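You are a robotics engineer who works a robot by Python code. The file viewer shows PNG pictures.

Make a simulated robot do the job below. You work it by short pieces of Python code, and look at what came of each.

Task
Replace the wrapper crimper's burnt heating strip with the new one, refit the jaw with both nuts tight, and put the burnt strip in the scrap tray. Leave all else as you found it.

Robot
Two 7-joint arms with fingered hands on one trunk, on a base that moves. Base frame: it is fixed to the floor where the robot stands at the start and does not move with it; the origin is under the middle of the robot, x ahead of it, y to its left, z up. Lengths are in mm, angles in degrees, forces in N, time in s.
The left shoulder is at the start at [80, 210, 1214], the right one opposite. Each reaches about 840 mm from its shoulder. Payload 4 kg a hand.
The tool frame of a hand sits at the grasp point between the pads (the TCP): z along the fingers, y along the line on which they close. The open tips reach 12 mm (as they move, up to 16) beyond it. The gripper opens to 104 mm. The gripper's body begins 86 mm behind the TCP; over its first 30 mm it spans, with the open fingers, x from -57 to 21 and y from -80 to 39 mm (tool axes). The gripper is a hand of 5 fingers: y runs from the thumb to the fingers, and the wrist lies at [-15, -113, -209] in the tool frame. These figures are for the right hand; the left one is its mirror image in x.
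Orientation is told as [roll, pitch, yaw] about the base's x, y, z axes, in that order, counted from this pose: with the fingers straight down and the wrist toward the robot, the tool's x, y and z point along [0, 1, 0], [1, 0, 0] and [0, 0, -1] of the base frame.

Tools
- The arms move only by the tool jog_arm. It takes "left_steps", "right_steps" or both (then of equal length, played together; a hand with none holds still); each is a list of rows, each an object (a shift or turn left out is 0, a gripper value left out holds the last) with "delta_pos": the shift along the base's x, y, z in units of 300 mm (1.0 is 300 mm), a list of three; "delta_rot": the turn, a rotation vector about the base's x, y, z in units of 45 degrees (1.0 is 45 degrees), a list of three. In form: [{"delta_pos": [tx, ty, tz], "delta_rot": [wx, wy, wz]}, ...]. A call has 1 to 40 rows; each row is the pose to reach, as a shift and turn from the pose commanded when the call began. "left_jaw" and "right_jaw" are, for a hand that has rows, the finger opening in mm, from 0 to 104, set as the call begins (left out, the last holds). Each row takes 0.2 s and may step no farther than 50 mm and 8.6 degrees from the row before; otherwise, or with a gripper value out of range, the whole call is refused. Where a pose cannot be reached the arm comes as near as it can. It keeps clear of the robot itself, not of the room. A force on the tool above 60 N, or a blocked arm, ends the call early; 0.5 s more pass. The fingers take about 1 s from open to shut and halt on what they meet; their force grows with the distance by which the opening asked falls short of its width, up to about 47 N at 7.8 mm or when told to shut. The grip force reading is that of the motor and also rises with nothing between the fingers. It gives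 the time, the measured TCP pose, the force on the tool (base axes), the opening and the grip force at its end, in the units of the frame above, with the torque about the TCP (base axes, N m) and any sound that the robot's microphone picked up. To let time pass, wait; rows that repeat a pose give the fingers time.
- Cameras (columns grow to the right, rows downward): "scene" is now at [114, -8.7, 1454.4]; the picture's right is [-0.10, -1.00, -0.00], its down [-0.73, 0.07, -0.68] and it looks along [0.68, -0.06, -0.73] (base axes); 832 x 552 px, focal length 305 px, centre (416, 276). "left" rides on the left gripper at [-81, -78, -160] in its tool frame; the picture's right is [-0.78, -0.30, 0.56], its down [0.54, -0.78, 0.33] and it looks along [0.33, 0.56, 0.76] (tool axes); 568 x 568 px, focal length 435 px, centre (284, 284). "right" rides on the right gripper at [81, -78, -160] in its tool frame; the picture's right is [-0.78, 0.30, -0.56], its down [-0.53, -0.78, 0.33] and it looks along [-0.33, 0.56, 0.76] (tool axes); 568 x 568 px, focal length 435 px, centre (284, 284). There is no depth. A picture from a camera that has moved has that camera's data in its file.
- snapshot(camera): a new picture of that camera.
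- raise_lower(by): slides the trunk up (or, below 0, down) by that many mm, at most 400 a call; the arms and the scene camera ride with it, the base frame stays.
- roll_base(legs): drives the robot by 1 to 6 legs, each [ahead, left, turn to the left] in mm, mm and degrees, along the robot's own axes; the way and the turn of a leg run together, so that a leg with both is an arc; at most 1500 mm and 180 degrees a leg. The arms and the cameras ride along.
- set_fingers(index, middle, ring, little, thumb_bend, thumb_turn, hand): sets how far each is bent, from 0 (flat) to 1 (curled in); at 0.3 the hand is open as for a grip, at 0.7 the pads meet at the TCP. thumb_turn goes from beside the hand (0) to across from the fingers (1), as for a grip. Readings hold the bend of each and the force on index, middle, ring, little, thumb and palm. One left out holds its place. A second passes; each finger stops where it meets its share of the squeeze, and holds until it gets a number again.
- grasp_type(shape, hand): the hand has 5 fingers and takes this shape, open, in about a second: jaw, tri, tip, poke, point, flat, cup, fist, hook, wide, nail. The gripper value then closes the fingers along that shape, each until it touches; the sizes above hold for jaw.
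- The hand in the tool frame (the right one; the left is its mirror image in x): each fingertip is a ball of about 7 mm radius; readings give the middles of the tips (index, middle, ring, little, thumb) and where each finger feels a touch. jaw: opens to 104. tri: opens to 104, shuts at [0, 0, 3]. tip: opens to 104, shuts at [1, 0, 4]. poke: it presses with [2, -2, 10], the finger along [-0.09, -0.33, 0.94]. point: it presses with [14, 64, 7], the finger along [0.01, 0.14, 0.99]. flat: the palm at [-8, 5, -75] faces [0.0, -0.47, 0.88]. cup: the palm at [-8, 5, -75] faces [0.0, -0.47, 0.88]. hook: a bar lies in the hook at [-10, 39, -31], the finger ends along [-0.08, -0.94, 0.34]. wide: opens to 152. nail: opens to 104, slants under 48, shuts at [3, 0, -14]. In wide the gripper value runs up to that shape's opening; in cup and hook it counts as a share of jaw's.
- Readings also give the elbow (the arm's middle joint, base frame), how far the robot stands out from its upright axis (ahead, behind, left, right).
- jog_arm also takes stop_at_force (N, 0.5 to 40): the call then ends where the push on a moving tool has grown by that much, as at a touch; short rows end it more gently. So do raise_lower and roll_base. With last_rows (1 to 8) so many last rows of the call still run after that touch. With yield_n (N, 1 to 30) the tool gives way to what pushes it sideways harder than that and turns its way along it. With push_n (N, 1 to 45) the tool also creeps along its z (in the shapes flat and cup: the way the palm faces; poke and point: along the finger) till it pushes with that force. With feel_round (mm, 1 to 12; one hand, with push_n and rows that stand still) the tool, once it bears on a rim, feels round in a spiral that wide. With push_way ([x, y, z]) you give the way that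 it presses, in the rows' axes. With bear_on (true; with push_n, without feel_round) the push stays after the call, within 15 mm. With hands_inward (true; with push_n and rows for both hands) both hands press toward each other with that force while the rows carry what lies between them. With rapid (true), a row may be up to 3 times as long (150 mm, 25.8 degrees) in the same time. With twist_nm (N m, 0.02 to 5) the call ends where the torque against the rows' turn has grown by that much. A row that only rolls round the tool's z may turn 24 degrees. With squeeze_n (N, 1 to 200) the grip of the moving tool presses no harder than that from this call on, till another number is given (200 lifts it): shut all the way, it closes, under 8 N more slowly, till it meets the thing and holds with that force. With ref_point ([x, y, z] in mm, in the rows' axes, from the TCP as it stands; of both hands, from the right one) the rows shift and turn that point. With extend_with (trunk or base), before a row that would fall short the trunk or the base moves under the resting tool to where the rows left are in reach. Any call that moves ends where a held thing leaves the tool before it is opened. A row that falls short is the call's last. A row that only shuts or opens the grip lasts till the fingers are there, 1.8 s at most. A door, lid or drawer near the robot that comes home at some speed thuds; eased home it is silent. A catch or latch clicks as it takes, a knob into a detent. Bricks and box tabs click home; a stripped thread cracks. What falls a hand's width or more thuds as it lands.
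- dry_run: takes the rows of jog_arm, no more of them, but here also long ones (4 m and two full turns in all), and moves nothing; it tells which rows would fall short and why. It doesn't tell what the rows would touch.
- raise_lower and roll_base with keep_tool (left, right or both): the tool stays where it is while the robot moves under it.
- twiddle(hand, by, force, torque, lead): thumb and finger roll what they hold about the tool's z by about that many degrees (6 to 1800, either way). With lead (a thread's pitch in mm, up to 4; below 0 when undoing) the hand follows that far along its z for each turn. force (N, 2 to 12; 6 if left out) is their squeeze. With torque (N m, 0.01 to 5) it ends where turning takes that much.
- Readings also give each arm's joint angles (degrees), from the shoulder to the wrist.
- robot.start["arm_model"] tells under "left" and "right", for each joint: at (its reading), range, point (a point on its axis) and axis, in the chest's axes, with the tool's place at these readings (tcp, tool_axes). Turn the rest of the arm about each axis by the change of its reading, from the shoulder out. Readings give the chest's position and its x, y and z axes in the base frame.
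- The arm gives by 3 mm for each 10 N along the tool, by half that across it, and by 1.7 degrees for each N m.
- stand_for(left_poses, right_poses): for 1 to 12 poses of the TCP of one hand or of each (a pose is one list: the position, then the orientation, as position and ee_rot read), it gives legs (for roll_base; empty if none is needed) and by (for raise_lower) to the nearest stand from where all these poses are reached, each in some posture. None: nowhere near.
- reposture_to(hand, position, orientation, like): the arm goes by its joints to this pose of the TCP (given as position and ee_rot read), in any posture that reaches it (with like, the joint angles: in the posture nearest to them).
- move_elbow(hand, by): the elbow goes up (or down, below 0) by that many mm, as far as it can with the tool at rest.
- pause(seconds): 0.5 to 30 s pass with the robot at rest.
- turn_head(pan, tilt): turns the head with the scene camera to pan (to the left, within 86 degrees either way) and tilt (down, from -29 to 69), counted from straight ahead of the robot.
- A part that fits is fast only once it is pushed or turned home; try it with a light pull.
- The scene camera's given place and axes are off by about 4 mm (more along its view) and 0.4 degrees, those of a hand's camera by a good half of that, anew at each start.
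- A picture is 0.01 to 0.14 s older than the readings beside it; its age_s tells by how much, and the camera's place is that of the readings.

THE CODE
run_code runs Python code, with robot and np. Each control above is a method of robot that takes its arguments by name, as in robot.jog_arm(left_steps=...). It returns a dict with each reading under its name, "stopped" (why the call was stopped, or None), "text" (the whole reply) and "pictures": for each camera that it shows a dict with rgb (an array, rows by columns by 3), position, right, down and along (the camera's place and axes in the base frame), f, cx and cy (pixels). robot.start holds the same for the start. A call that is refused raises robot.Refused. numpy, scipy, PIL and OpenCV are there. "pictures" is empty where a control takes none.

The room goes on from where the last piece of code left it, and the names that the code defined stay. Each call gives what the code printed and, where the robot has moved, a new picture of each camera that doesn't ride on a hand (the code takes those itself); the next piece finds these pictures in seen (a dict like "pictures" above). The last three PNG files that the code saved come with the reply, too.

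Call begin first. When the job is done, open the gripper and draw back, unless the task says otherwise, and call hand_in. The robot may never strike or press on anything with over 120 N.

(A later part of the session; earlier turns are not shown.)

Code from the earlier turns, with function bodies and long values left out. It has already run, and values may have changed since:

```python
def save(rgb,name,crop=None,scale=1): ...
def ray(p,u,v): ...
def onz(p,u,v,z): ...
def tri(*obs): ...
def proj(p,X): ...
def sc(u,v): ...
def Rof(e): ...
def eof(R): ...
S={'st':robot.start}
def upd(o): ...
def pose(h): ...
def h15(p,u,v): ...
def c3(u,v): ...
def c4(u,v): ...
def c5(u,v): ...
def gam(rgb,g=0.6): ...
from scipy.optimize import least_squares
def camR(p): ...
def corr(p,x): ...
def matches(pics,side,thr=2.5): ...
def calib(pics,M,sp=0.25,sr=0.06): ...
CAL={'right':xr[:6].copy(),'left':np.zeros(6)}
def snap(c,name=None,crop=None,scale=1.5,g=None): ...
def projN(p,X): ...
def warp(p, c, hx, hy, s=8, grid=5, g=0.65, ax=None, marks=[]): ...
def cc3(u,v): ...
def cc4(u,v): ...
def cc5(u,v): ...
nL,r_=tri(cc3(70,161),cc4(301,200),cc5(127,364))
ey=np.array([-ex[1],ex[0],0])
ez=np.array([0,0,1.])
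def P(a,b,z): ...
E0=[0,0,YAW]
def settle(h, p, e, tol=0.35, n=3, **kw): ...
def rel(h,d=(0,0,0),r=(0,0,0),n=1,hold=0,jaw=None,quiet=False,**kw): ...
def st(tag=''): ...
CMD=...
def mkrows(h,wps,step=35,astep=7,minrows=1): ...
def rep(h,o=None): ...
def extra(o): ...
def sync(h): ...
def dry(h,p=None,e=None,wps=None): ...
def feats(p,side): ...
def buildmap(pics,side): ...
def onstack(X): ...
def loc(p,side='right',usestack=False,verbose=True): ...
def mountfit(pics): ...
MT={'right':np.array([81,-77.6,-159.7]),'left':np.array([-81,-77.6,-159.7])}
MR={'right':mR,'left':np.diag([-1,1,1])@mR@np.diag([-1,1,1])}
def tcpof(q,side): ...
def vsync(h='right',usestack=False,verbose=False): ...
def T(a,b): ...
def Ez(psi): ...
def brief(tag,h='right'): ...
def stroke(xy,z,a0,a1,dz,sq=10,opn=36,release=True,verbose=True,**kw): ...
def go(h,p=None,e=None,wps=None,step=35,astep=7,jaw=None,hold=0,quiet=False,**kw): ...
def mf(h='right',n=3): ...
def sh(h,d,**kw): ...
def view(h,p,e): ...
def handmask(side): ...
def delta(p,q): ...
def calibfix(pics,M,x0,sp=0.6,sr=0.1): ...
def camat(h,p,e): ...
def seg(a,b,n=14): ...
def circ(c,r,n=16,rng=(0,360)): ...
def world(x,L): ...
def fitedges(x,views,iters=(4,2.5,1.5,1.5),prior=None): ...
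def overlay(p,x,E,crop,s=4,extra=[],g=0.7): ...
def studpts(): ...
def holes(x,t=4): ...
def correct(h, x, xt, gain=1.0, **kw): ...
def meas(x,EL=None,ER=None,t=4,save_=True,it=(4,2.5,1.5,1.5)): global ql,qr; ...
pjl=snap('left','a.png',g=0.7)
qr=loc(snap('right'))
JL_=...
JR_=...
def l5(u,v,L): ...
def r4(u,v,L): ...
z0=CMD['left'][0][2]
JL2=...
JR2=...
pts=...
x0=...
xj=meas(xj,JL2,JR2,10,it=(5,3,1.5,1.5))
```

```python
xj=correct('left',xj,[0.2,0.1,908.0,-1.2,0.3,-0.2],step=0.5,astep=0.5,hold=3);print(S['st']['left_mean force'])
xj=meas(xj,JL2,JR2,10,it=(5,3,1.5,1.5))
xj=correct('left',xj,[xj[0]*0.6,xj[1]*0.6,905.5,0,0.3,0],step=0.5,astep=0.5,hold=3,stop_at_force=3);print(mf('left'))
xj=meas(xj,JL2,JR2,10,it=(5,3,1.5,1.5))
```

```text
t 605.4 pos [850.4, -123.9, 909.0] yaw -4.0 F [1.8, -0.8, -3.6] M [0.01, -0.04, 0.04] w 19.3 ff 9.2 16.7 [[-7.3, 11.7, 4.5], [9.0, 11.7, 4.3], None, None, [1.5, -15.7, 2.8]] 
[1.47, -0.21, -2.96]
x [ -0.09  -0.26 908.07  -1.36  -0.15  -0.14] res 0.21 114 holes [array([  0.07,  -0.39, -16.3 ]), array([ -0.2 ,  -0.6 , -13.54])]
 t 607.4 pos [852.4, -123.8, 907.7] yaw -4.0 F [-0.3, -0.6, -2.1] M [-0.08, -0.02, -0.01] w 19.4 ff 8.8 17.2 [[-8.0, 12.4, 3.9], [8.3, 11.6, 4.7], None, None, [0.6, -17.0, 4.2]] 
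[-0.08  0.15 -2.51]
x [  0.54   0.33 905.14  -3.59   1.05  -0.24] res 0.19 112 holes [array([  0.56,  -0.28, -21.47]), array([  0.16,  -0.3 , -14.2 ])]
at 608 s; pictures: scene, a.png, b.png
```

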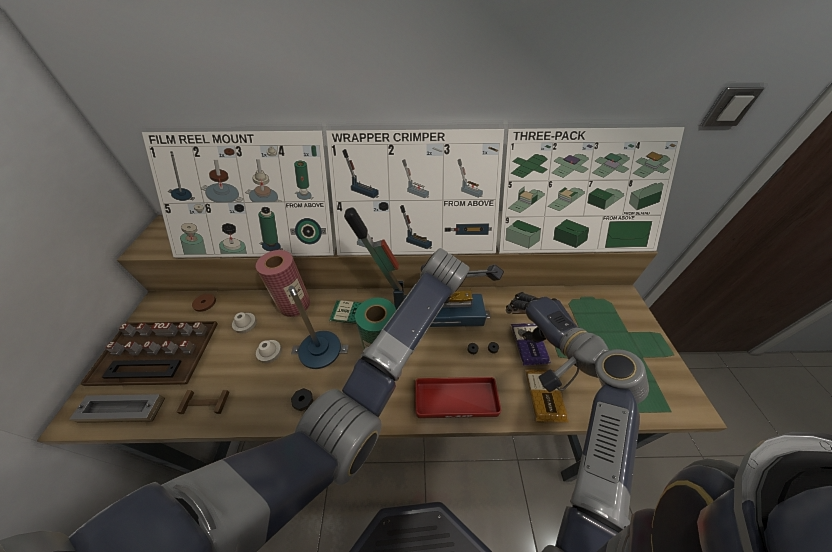

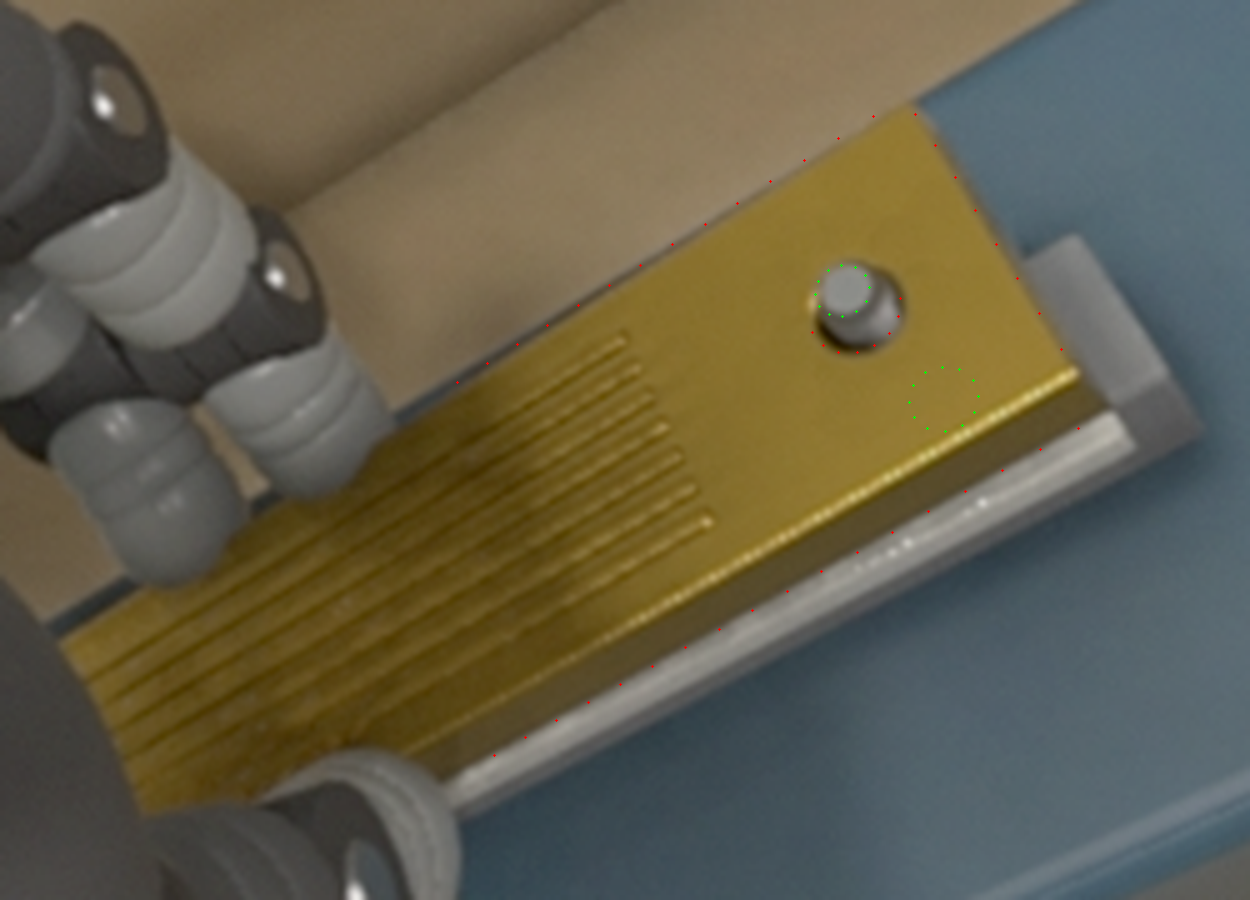

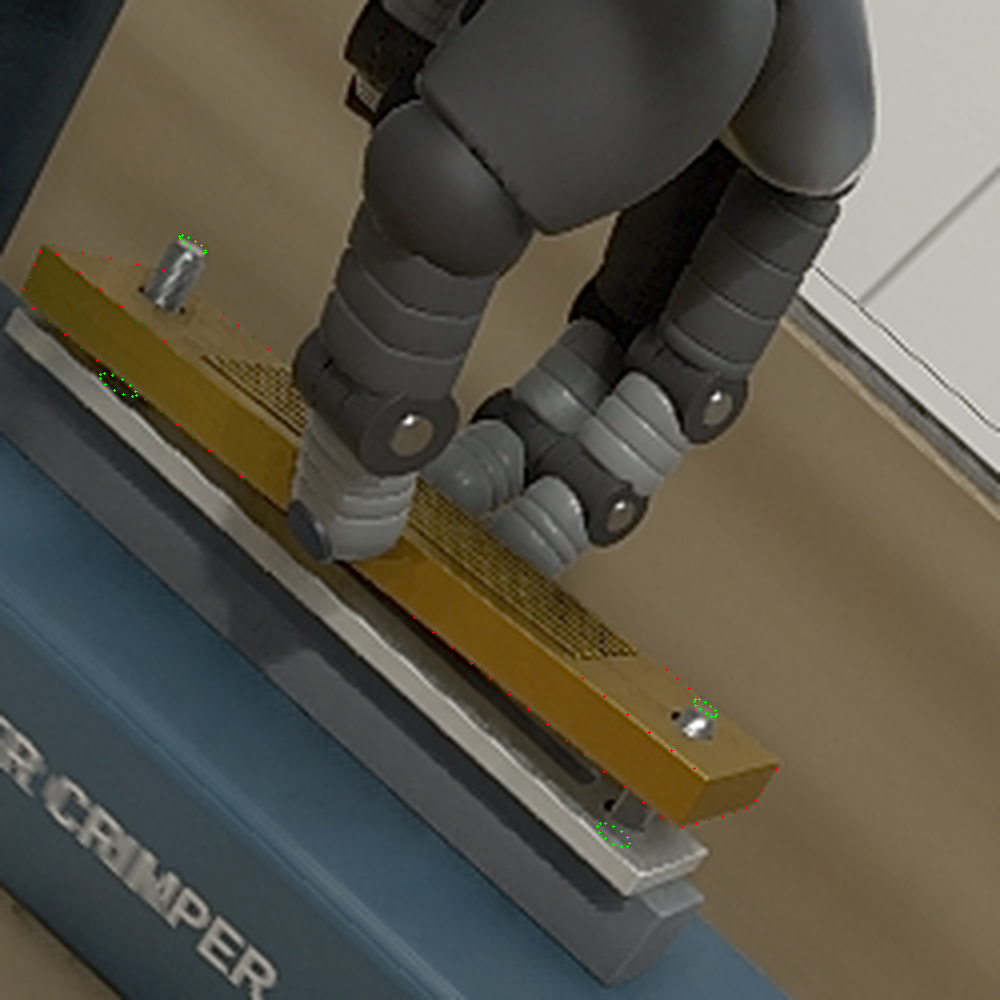

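```python
for k in range(4):
    sh('left',[0,0.5,0.4 if k<3 else 0],step=0.3,hold=3,quiet=True);print(S['st']['left_mean force'],S['st']['left_moment'])
    xj=meas(xj,JL2,JR2,10,it=(5,3,1.5,1.5))
    if holes(xj,10)[1][2]<-15: break
```

```text
[-0.37, -0.27, -2.74] [-0.02, 0.02, 0.02]
x [  0.6    0.23 906.26  -2.61   1.14  -0.46] res 0.2 114 holes [array([  0.83,  -0.16, -19.38]), array([ -0.04,  -0.28, -14.08])]
[0.07, -1.23, -3.13] [-0.01, -0.02, -0.02]
x [  0.64   0.47 906.57  -0.38  -0.09   0.19] res 0.22 114 holes [array([  0.46,   0.53, -16.81]), array([  0.84,   0.28, -16.04])]
at 611 s; pictures: scene, a.png, b.png
```

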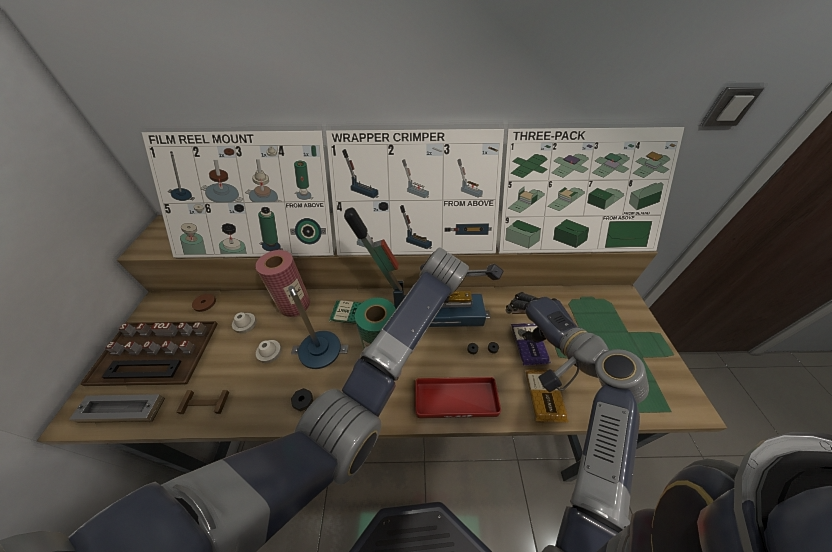

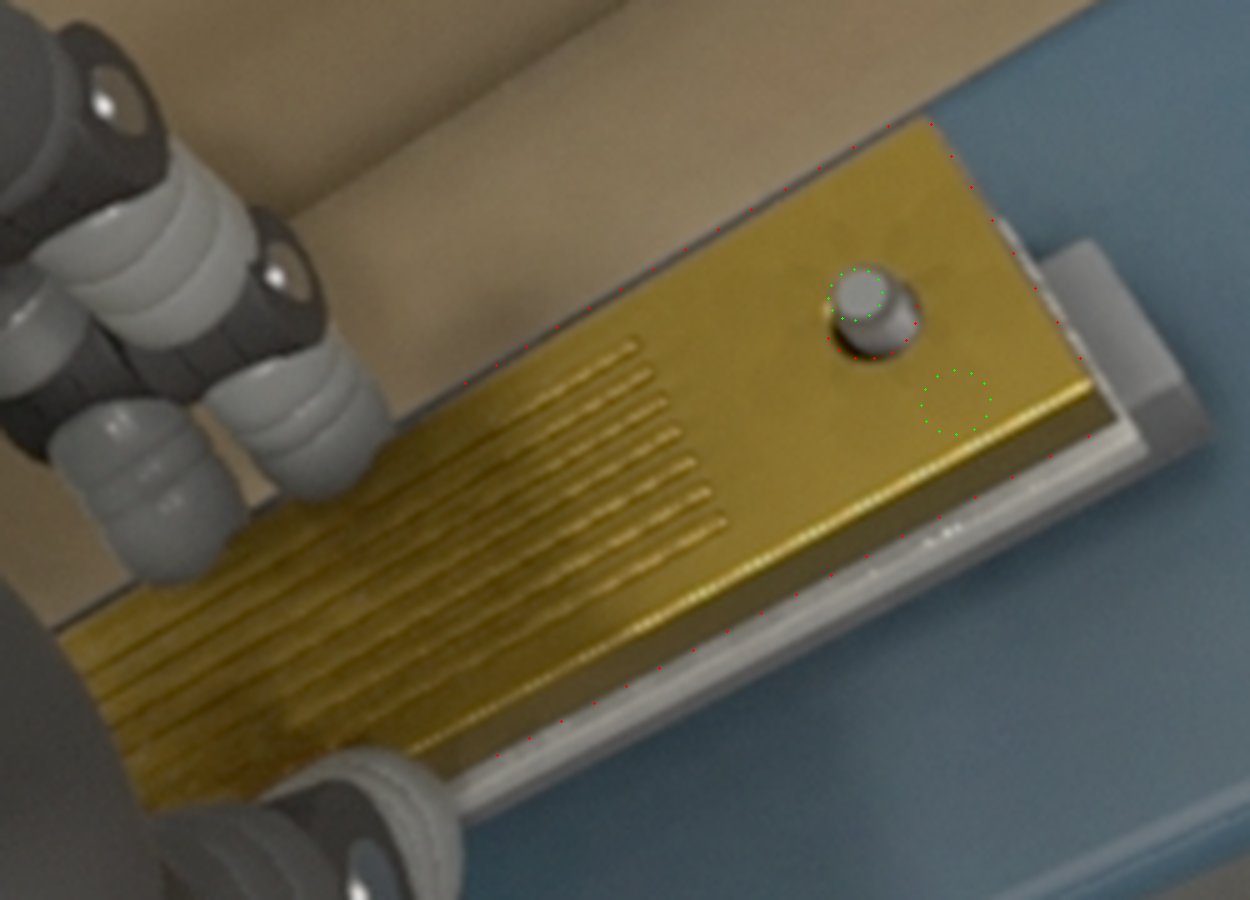

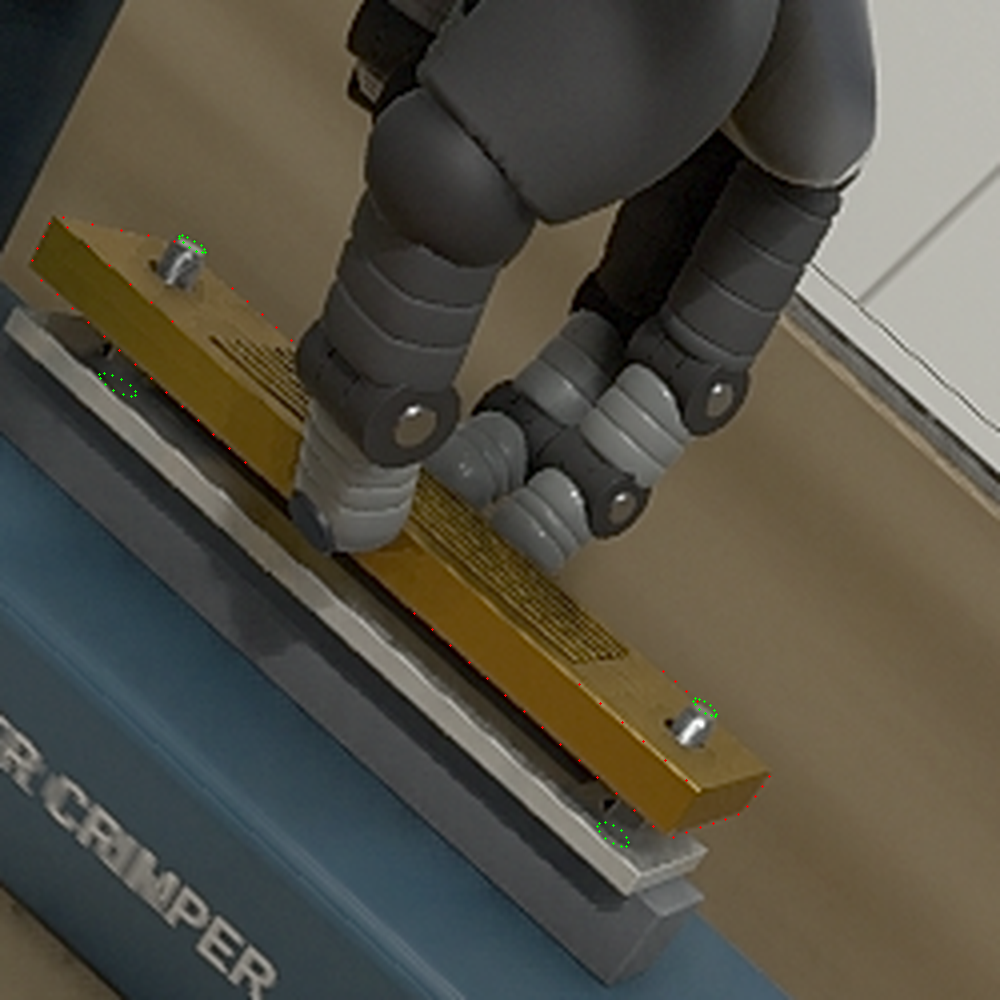

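```python
sh('left',[0,-0.6,-12],step=0.8,stop_at_force=5);print(mf('left'))
xj=meas([0.3,0,898.9,0,0,0],JL2,JR2,10,it=(3,1.5,1.5))
```

```text
t 614.3 pos [851.3, -124.4, 901.0] yaw -4.0 F [-0.3, 0.7, -0.8] M [-0.01, 0.04, -0.05] w 19.6 ff 8.6 17.5 [[-7.8, 11.5, 3.7], [9.5, 12.0, 3.7], None, None, [0.1, -16.4, 2.9]] STOP stopped in row 14 (left hand): the force on the tool changed by as much as was asked; the commanded pose now lies on the row's line, as far along as the tool got
[-0.25  0.89 -0.6 ]
x [  0.39  -0.32 898.55   0.31   1.7    0.13] res 0.36 103 holes [array([ -0.03,  -0.14, -24.13]), array([  0.23,  -0.39, -24.76])]
at 615 s; pictures: scene, a.png, b.png
```

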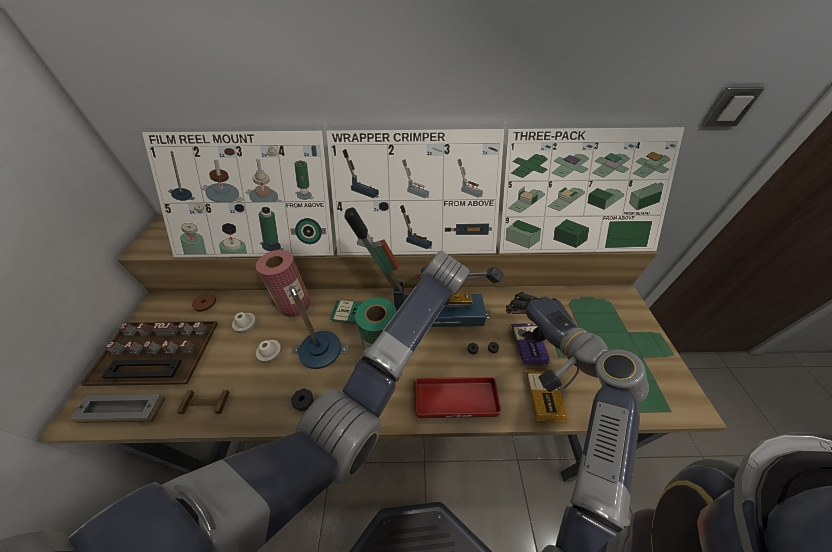

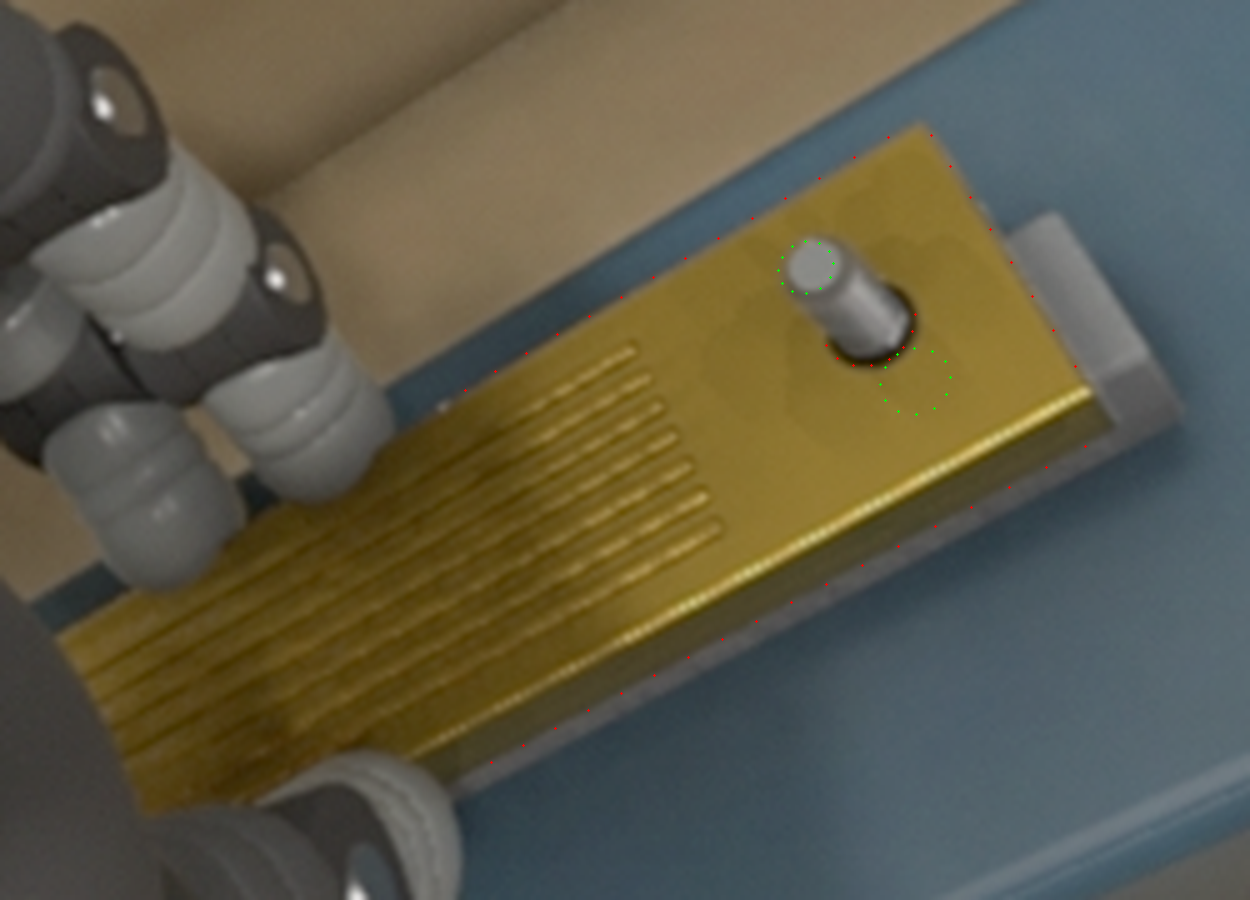

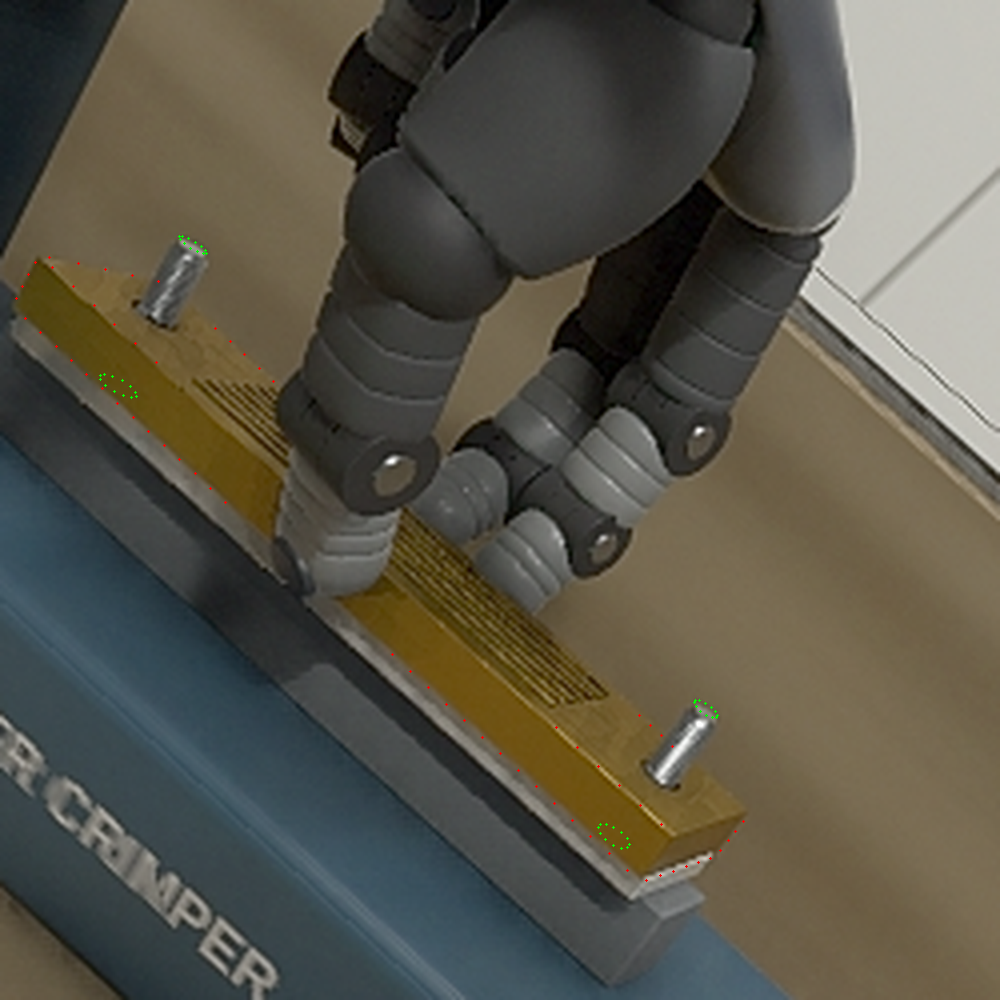

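```python
go('left',jaw=46,hold=3)
sh('left',[0,0,50],step=10)
qseat=loc(snap('right'));save(warp(qseat,P(-14,0,890),30,80,8,ax=(ez,ey),g=0.5),'c.png')
go('left',wps=[([780,-120,955],E0),([620,-110,960],E0),([620,150,960],E0),([610,330,980],E0)])
print(S['st']['left_elbow'])
go('right',[735,-232,930],E0,step=20,hold=1)
o=upd(robot.grasp_type(shape='tip',hand='right'))
go('right',[735,-233,875],E0,step=15,jaw=42,hold=3)
pn1=snap('right','a.png',g=0.7)
```

```text
t 617.1 pos [850.9, -124.7, 900.3] yaw -4.0 F [-0.2, -0.5, -0.4] M [0.03, 0.0, -0.04] w 46.2 ff 0.0 0.0 None 
 t 618.6 pos [849.9, -124.3, 950.7] yaw -4.0 F [-0.1, -1.1, 0.2] M [0.01, 0.04, -0.01] w 46.2 ff 0.1 0.1 None 
loc n 274 inl 175 low 0 x [ 0.19 -0.79  0.32 -0.04 -0.    0.07] tcp [ 744.43 -275.21  927.78] [  0.34 -32.92  17.98]
 t 624.0 pos [612.3, 330.2, 982.1] yaw -4.5 F [-0.7, -0.1, -0.2] M [0.0, 0.01, 0.01] w 46.2 ff 0.0 0.1 None 
[364.2, 201.0, 972.6]
 t 626.5 pos [733.7, -233.1, 932.5] yaw -4.2 F [-0.3, -0.1, 1.1] M [0.02, -0.02, -0.02] w 38.6 ff 0.0 0.0 None 
 t 629.4 pos [735.5, -232.6, 877.2] yaw -4.2 F [0.4, 0.3, 0.9] M [-0.01, -0.02, 0.01] w 40.6 ff 0.0 0.1 None
at 629 s; pictures: scene, c.png, a.png
```

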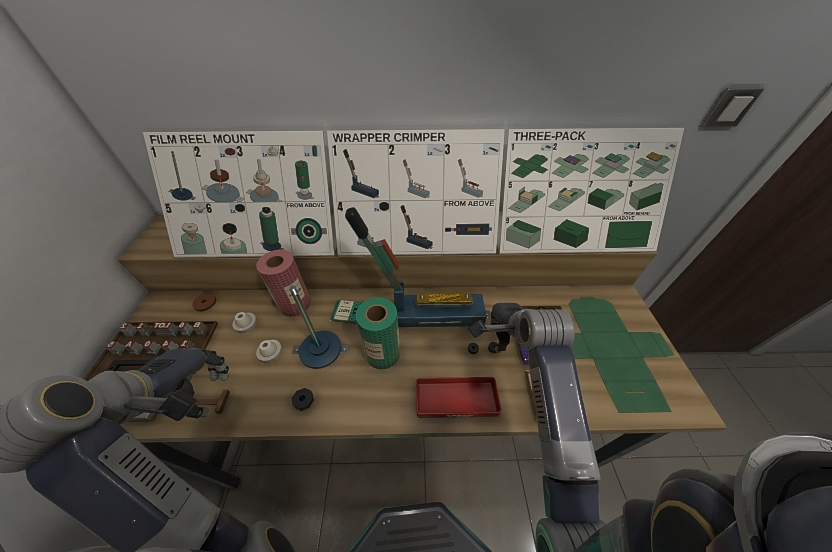

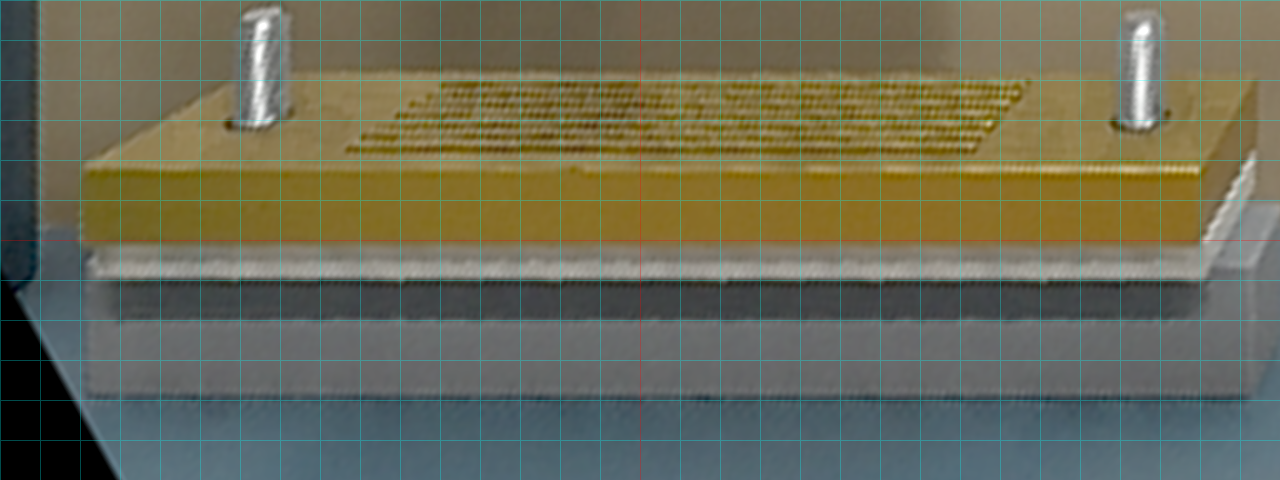

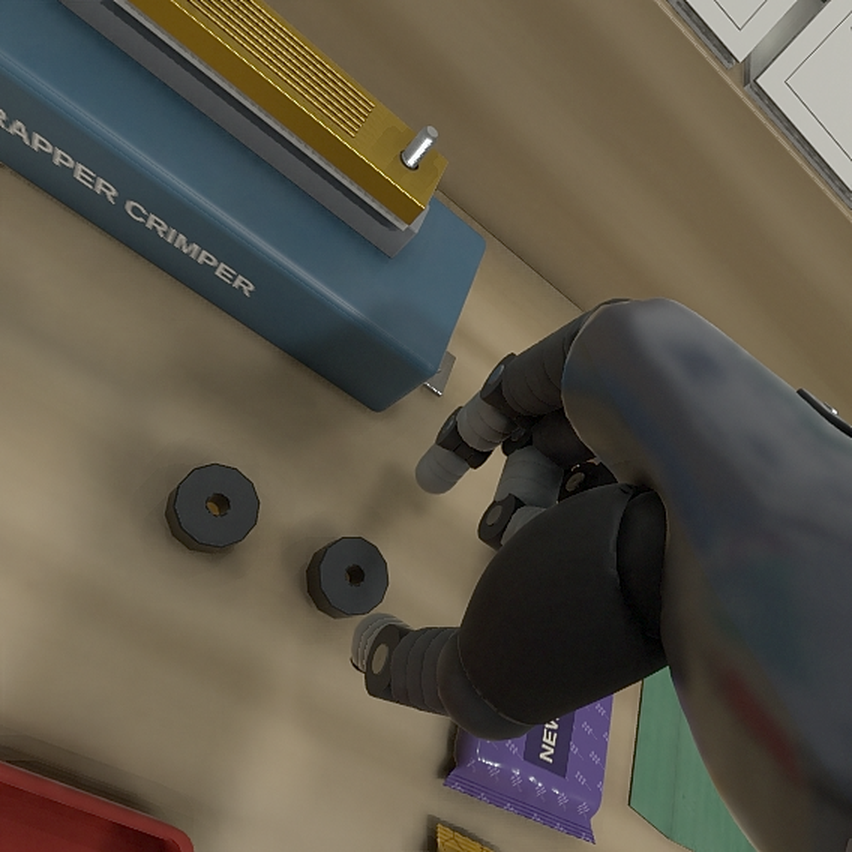

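```python
def nutfit(views,x0,R=13.1,h=None):
    # fit top 12-gon: centre xyz + spin, level
    def edges(sp):
        E=[]
        for k in range(12):
            a,b=np.radians([sp+30*k,sp+30*k+30]);A=np.array([R*np.cos(a),R*np.sin(a),0]);B=np.array([R*np.cos(b),R*np.sin(b),0])
            E+=seg(A+(B-A)*0.25,A+(B-A)*0.75,3)
        return E
    return edges
A1,r_=tri((pn1,354/1.5,574/1.5),(qseat,*proj(qseat,[734.5,-233,838])));
A1=onz(pn1,354/1.5,574/1.5,838);B1=onz(pn1,218/1.5,504/1.5,838);print(A1,B1)
save(np.vstack([np.hstack([warp(p,X,18,18,10,g=0.5) for p in (pn1,qseat,pjl)]) for X in (A1,B1)]),'a.png')
```

```text
[ 735.39 -234.96  838.  ] [ 737.46 -184.12  838.  ]
at 629 s; pictures: a.png
```

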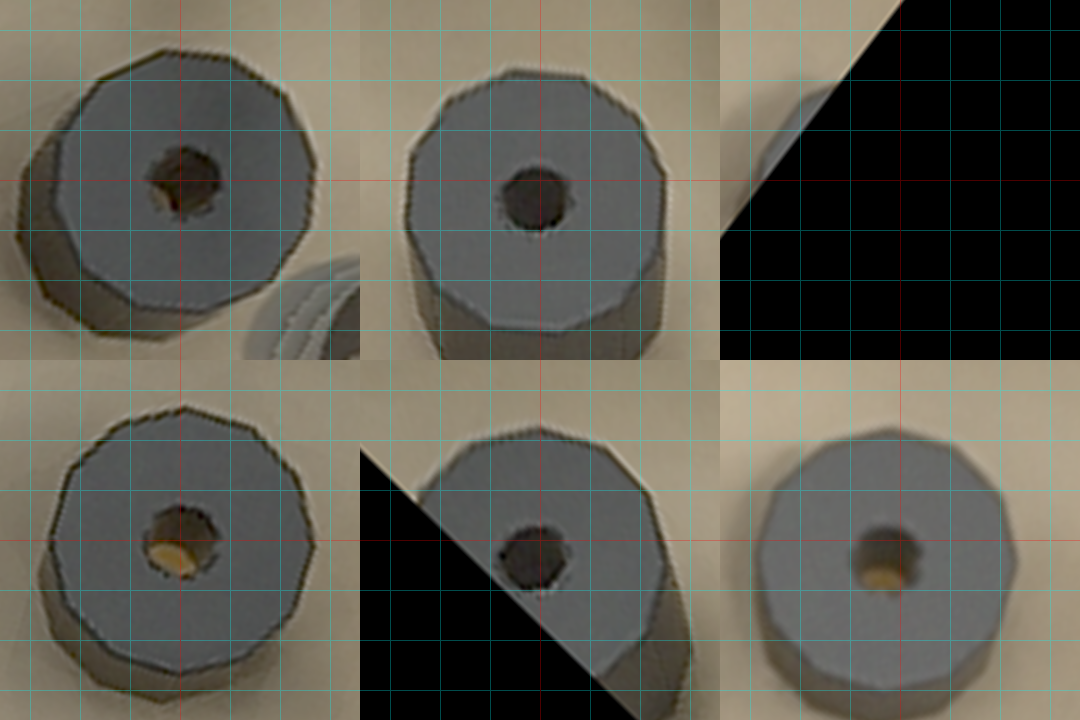

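```python
EB=[0,0,14]
go('right',[736.8,-184,860],EB,step=15,hold=2)
p=snap('right');X=tcpof(p,'right')[0];print(X)
go('right',[736.8,-184,835.8],EB,step=4,stop_at_force=3,hold=2)
p=snap('right');X=tcpof(p,'right')[0];print(X)
def intool(p,side='right'):
    # picture with camera placed in the tool frame (tool axes), calibrated
    Rc=MR[side];q=dict(p);q['position']=MT[side].copy();q['right'],q['down'],q['along']=Rc.T
    return corr(q,CAL[side])
TAX=(np.array([0,1.,0]),np.array([1.,0,0]))
save(warp(intool(p),[0,0,-1.8],30,30,12,g=0.5,ax=TAX),'a.png')
```

```text
t 631.1 pos [735.6, -185.1, 861.5] yaw 14.1 F [-0.5, -0.1, 0.0] M [-0.02, -0.02, 0.03] w 41.5 ff 0.0 0.1 None 
[ 735.85 -186.08  861.73]
 t 633.0 pos [734.4, -185.5, 839.3] yaw 14.1 F [-0.2, 0.0, 0.7] M [0.02, 0.01, 0.01] w 41.5 ff 0.1 0.1 None 
[ 735.06 -185.26  839.45]
at 633 s; pictures: scene, a.png
```

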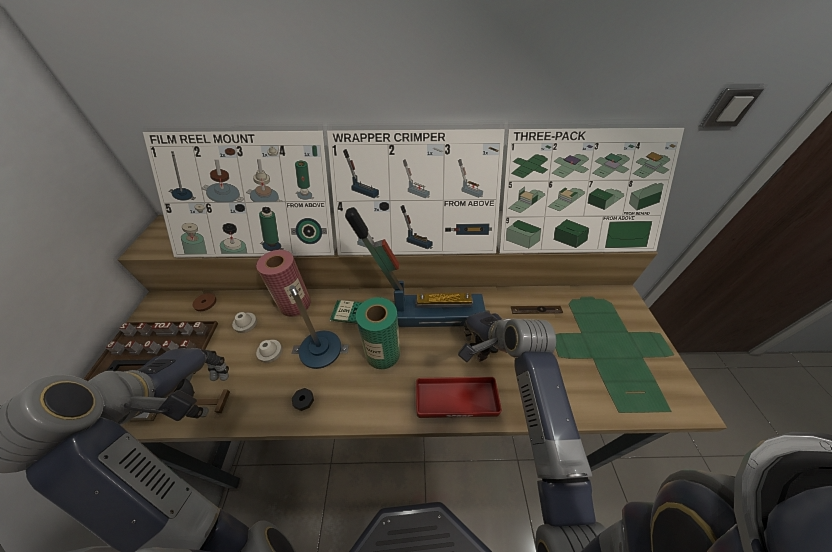

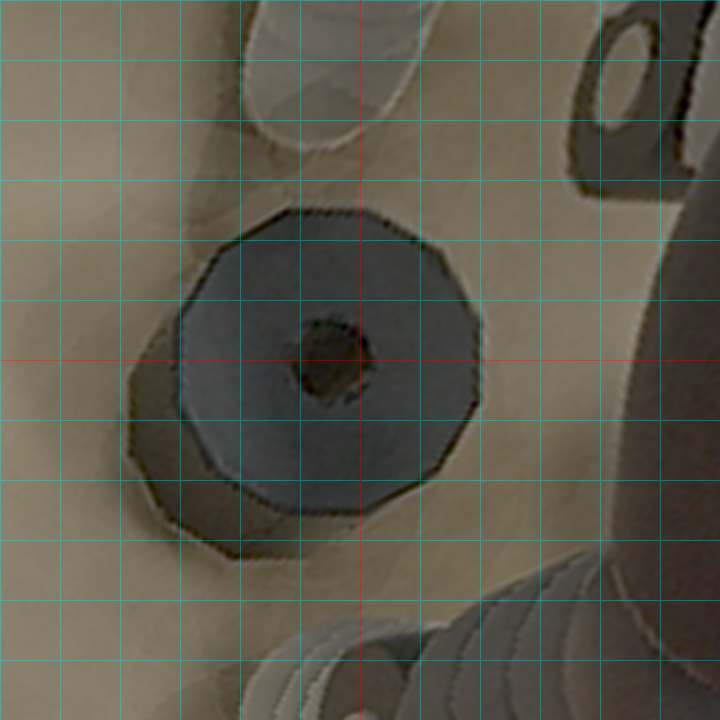

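```python
CMD['right'][0]=np.array([735.3,-185.2,839.0])
go('right',[736.3,-184.1,836.0],EB,step=1.5,hold=2)
p=snap('right');im1=warp(intool(p),[0,0,-1.8],30,30,9,g=0.5,ax=TAX)
go('right',jaw=0,squeeze_n=9,hold=4)
p=snap('right');im2=warp(intool(p),[0,0,-1.8],30,30,9,g=0.5,ax=TAX)
sh('right',[0,0,20],step=4,hold=1)
p=snap('right');im3=warp(intool(p),[0,0,-1.8],30,30,9,g=0.5,ax=TAX)
save(np.hstack([im1,im2,im3]),'a.png')
```

```text
t 634.2 pos [736.9, -184.1, 835.3] yaw 14.1 F [-0.3, 0.0, 0.1] M [-0.01, 0.0, 0.0] w 41.5 ff 0.0 0.0 None 
 t 636.3 pos [736.9, -184.1, 835.3] yaw 14.1 F [0.3, 0.4, -0.5] M [0.01, 0.01, -0.03] w 20.0 ff 8.8 8.8 [[0.1, 13.2, 3.7], None, None, None, [0.0, -12.9, 3.0]] 
 t 637.7 pos [737.6, -184.2, 856.5] yaw 14.1 F [-0.1, -0.5, -0.7] M [0.05, 0.0, -0.02] w 20.4 ff 8.6 8.6 [[-0.1, 12.8, 3.4], None, None, None, [-0.3, -13.2, 3.3]]
at 638 s; pictures: scene, a.png
```

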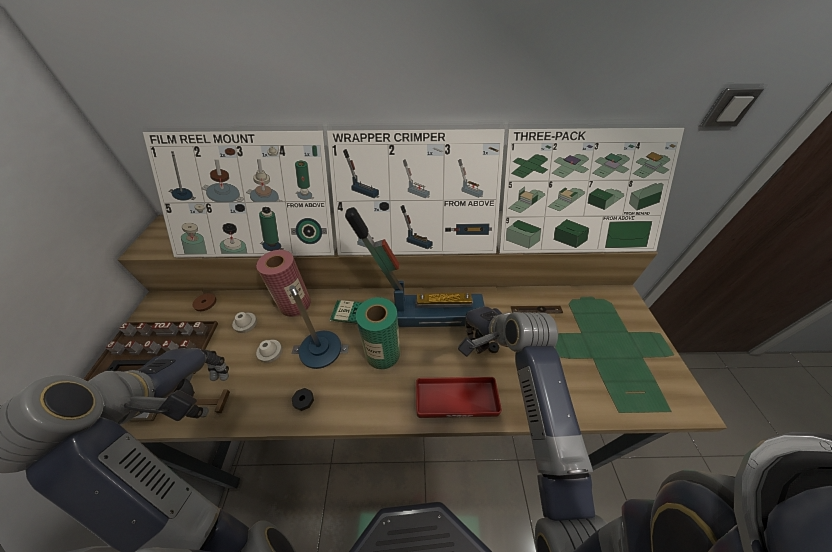

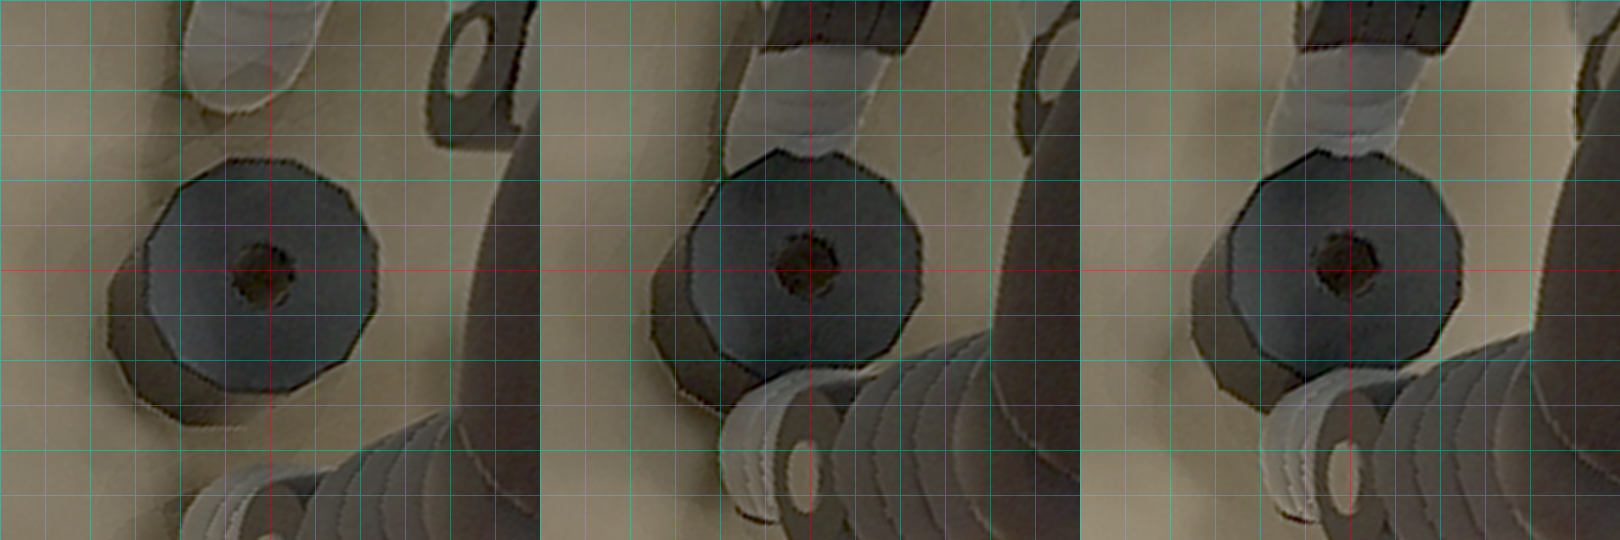

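```python
go('right',wps=[([760,-160,945],Ez(12)),([nL[0],nL[1],945],Ez(10)),([nL[0],nL[1],932],Ez(10))],step=15,hold=3)
def nutcheck(St,off=(0.4,0.5,14.8),name='a.png',ztop=-1.8):
    q=loc(snap('right'),usestack=False,verbose=False);p_,R_=q['tcpv']
    b=p_+R_@np.array(off);d=b-np.array([St[0],St[1],912.4])
    st_t=R_.T@(np.array([St[0],St[1],912.4])-p_)
    print('nut bottom - stud top',d,'rot',eof(R_))
    if name:
        ring=[np.array([St[0]+3.85*np.cos(t),St[1]+3.85*np.sin(t),898.6]) for t in np.linspace(0,6.28,14)]+[np.array([St[0]+2.15*np.cos(t),St[1]+2.15*np.sin(t),912.4]) for t in np.linspace(0,6.28,10)]
        a=overlay(q,np.zeros(6),circ((0,0,0),1,2),(200,290,350,440),5,ring,g=0.55)
        b_=warp(intool(q),[0,0,ztop],25,25,15,g=0.5,ax=TAX)
        save(np.hstack([a,b_]),name)
    return d
d=nutcheck(nL)
```

```text
t 641.8 pos [855.8, -64.8, 931.5] yaw 6.1 F [0.1, 0.2, 0.0] M [-0.01, 0.02, 0.03] w 20.5 ff 8.3 8.3 [[0.7, 12.9, 3.6], None, None, None, [-0.7, -13.0, 3.0]] 
nut bottom - stud top [0.38 1.92 4.35] rot [ 0.06 -0.18  6.07]
at 642 s; pictures: scene, a.png
```

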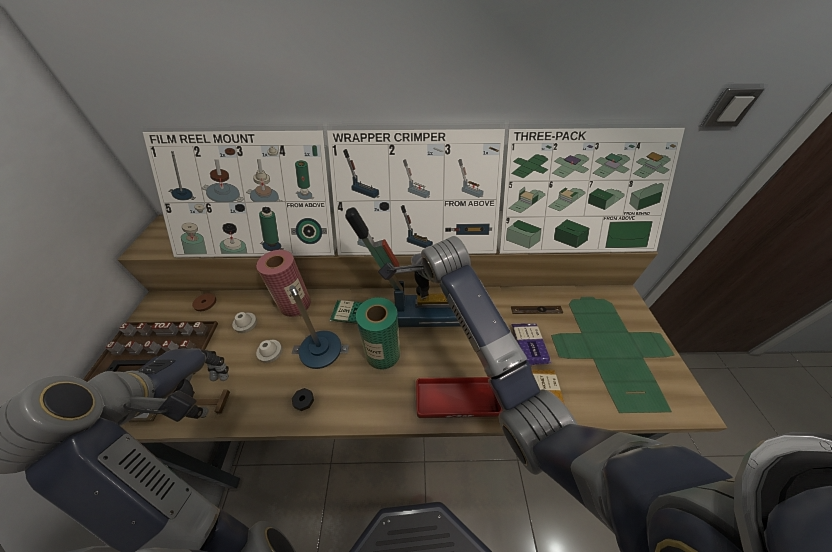

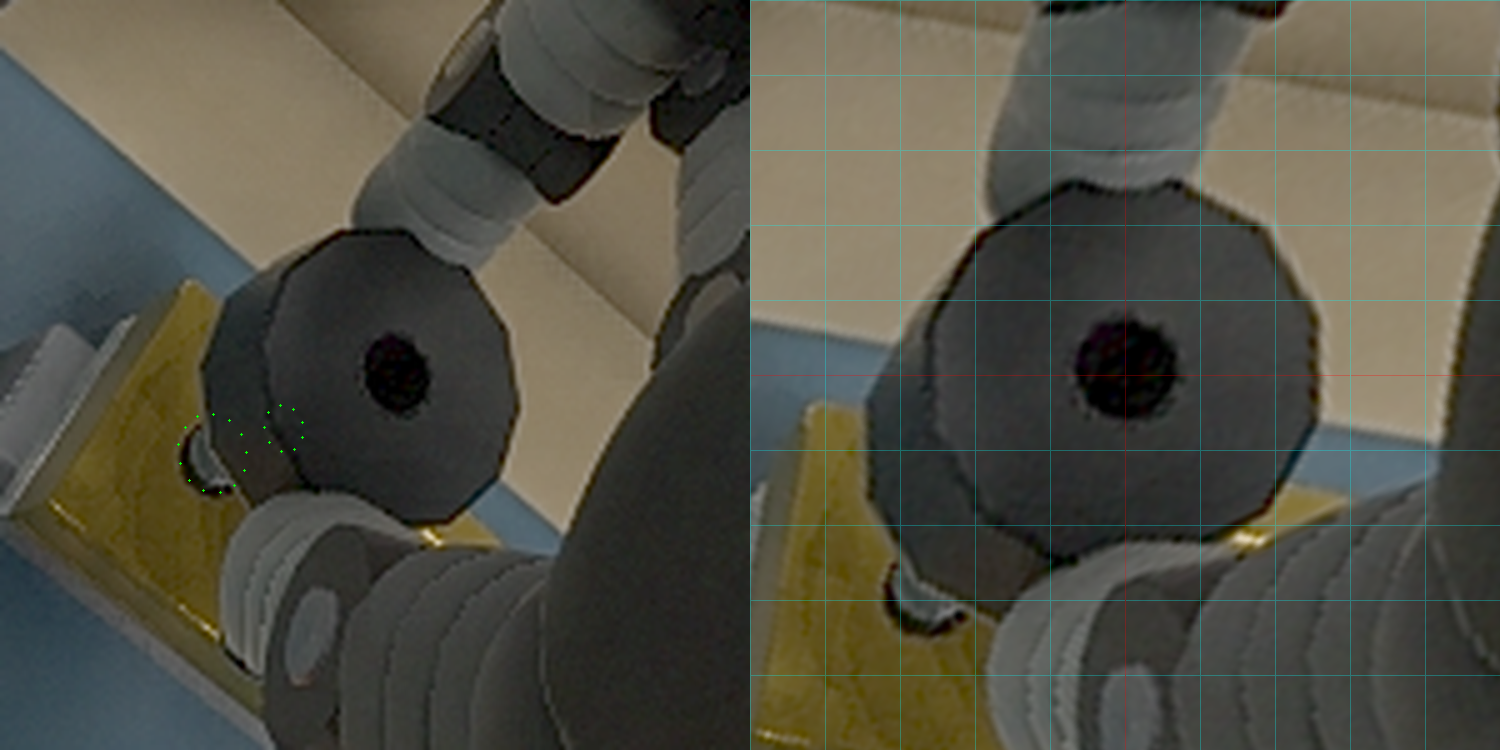

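```python
off=(0,0.5,14.8)
d=nutcheck(nL,off,None)
for k in range(6):
    if np.hypot(*d[:2])<0.35 and d[2]<1.8: break
    sh('right',-0.6*(d-[0,0,0.8]),step=1,hold=3,quiet=True);d=nutcheck(nL,off,None)
sh('right',[0,0,-14],step=0.7,stop_at_force=2.5);print(mf())
d=nutcheck(nL,off)
```

```text
nut bottom - stud top [0.27 1.53 4.48] rot [ 0.07 -0.14  6.08]
nut bottom - stud top [0.81 0.74 2.1 ] rot [ 0.1  -0.42  5.89]
nut bottom - stud top [ 0.78 -0.07  0.85] rot [ 0.12 -0.26  5.85]
nut bottom - stud top [ 0.58 -0.07  1.12] rot [ 0.06 -0.23  5.85]
nut bottom - stud top [-0.44 -0.45  0.15] rot [ 0.18 -0.35  5.96]
nut bottom - stud top [-0.59 -0.01  0.64] rot [ 0.05 -0.26  5.94]
nut bottom - stud top [-0.26  0.2   0.28] rot [ 0.11 -0.37  5.88]
 t 651.9 pos [854.8, -65.7, 917.6] yaw 6.1 F [0.5, 0.8, -0.8] M [0.0, 0.0, 0.01] w 20.8 ff 9.0 8.5 [[0.7, 13.9, 3.8], None, None, None, [-1.3, -12.1, 2.9]] STOP stopped in row 18 (right hand): the force on the tool changed by as much as was asked; the commanded pose now lies on the row's line, as far along as the tool got
[ 0.7   0.96 -0.46]
nut bottom - stud top [  0.54  -0.1  -10.06] rot [ 0.15 -0.28  6.07]
at 653 s; pictures: scene, a.png
```

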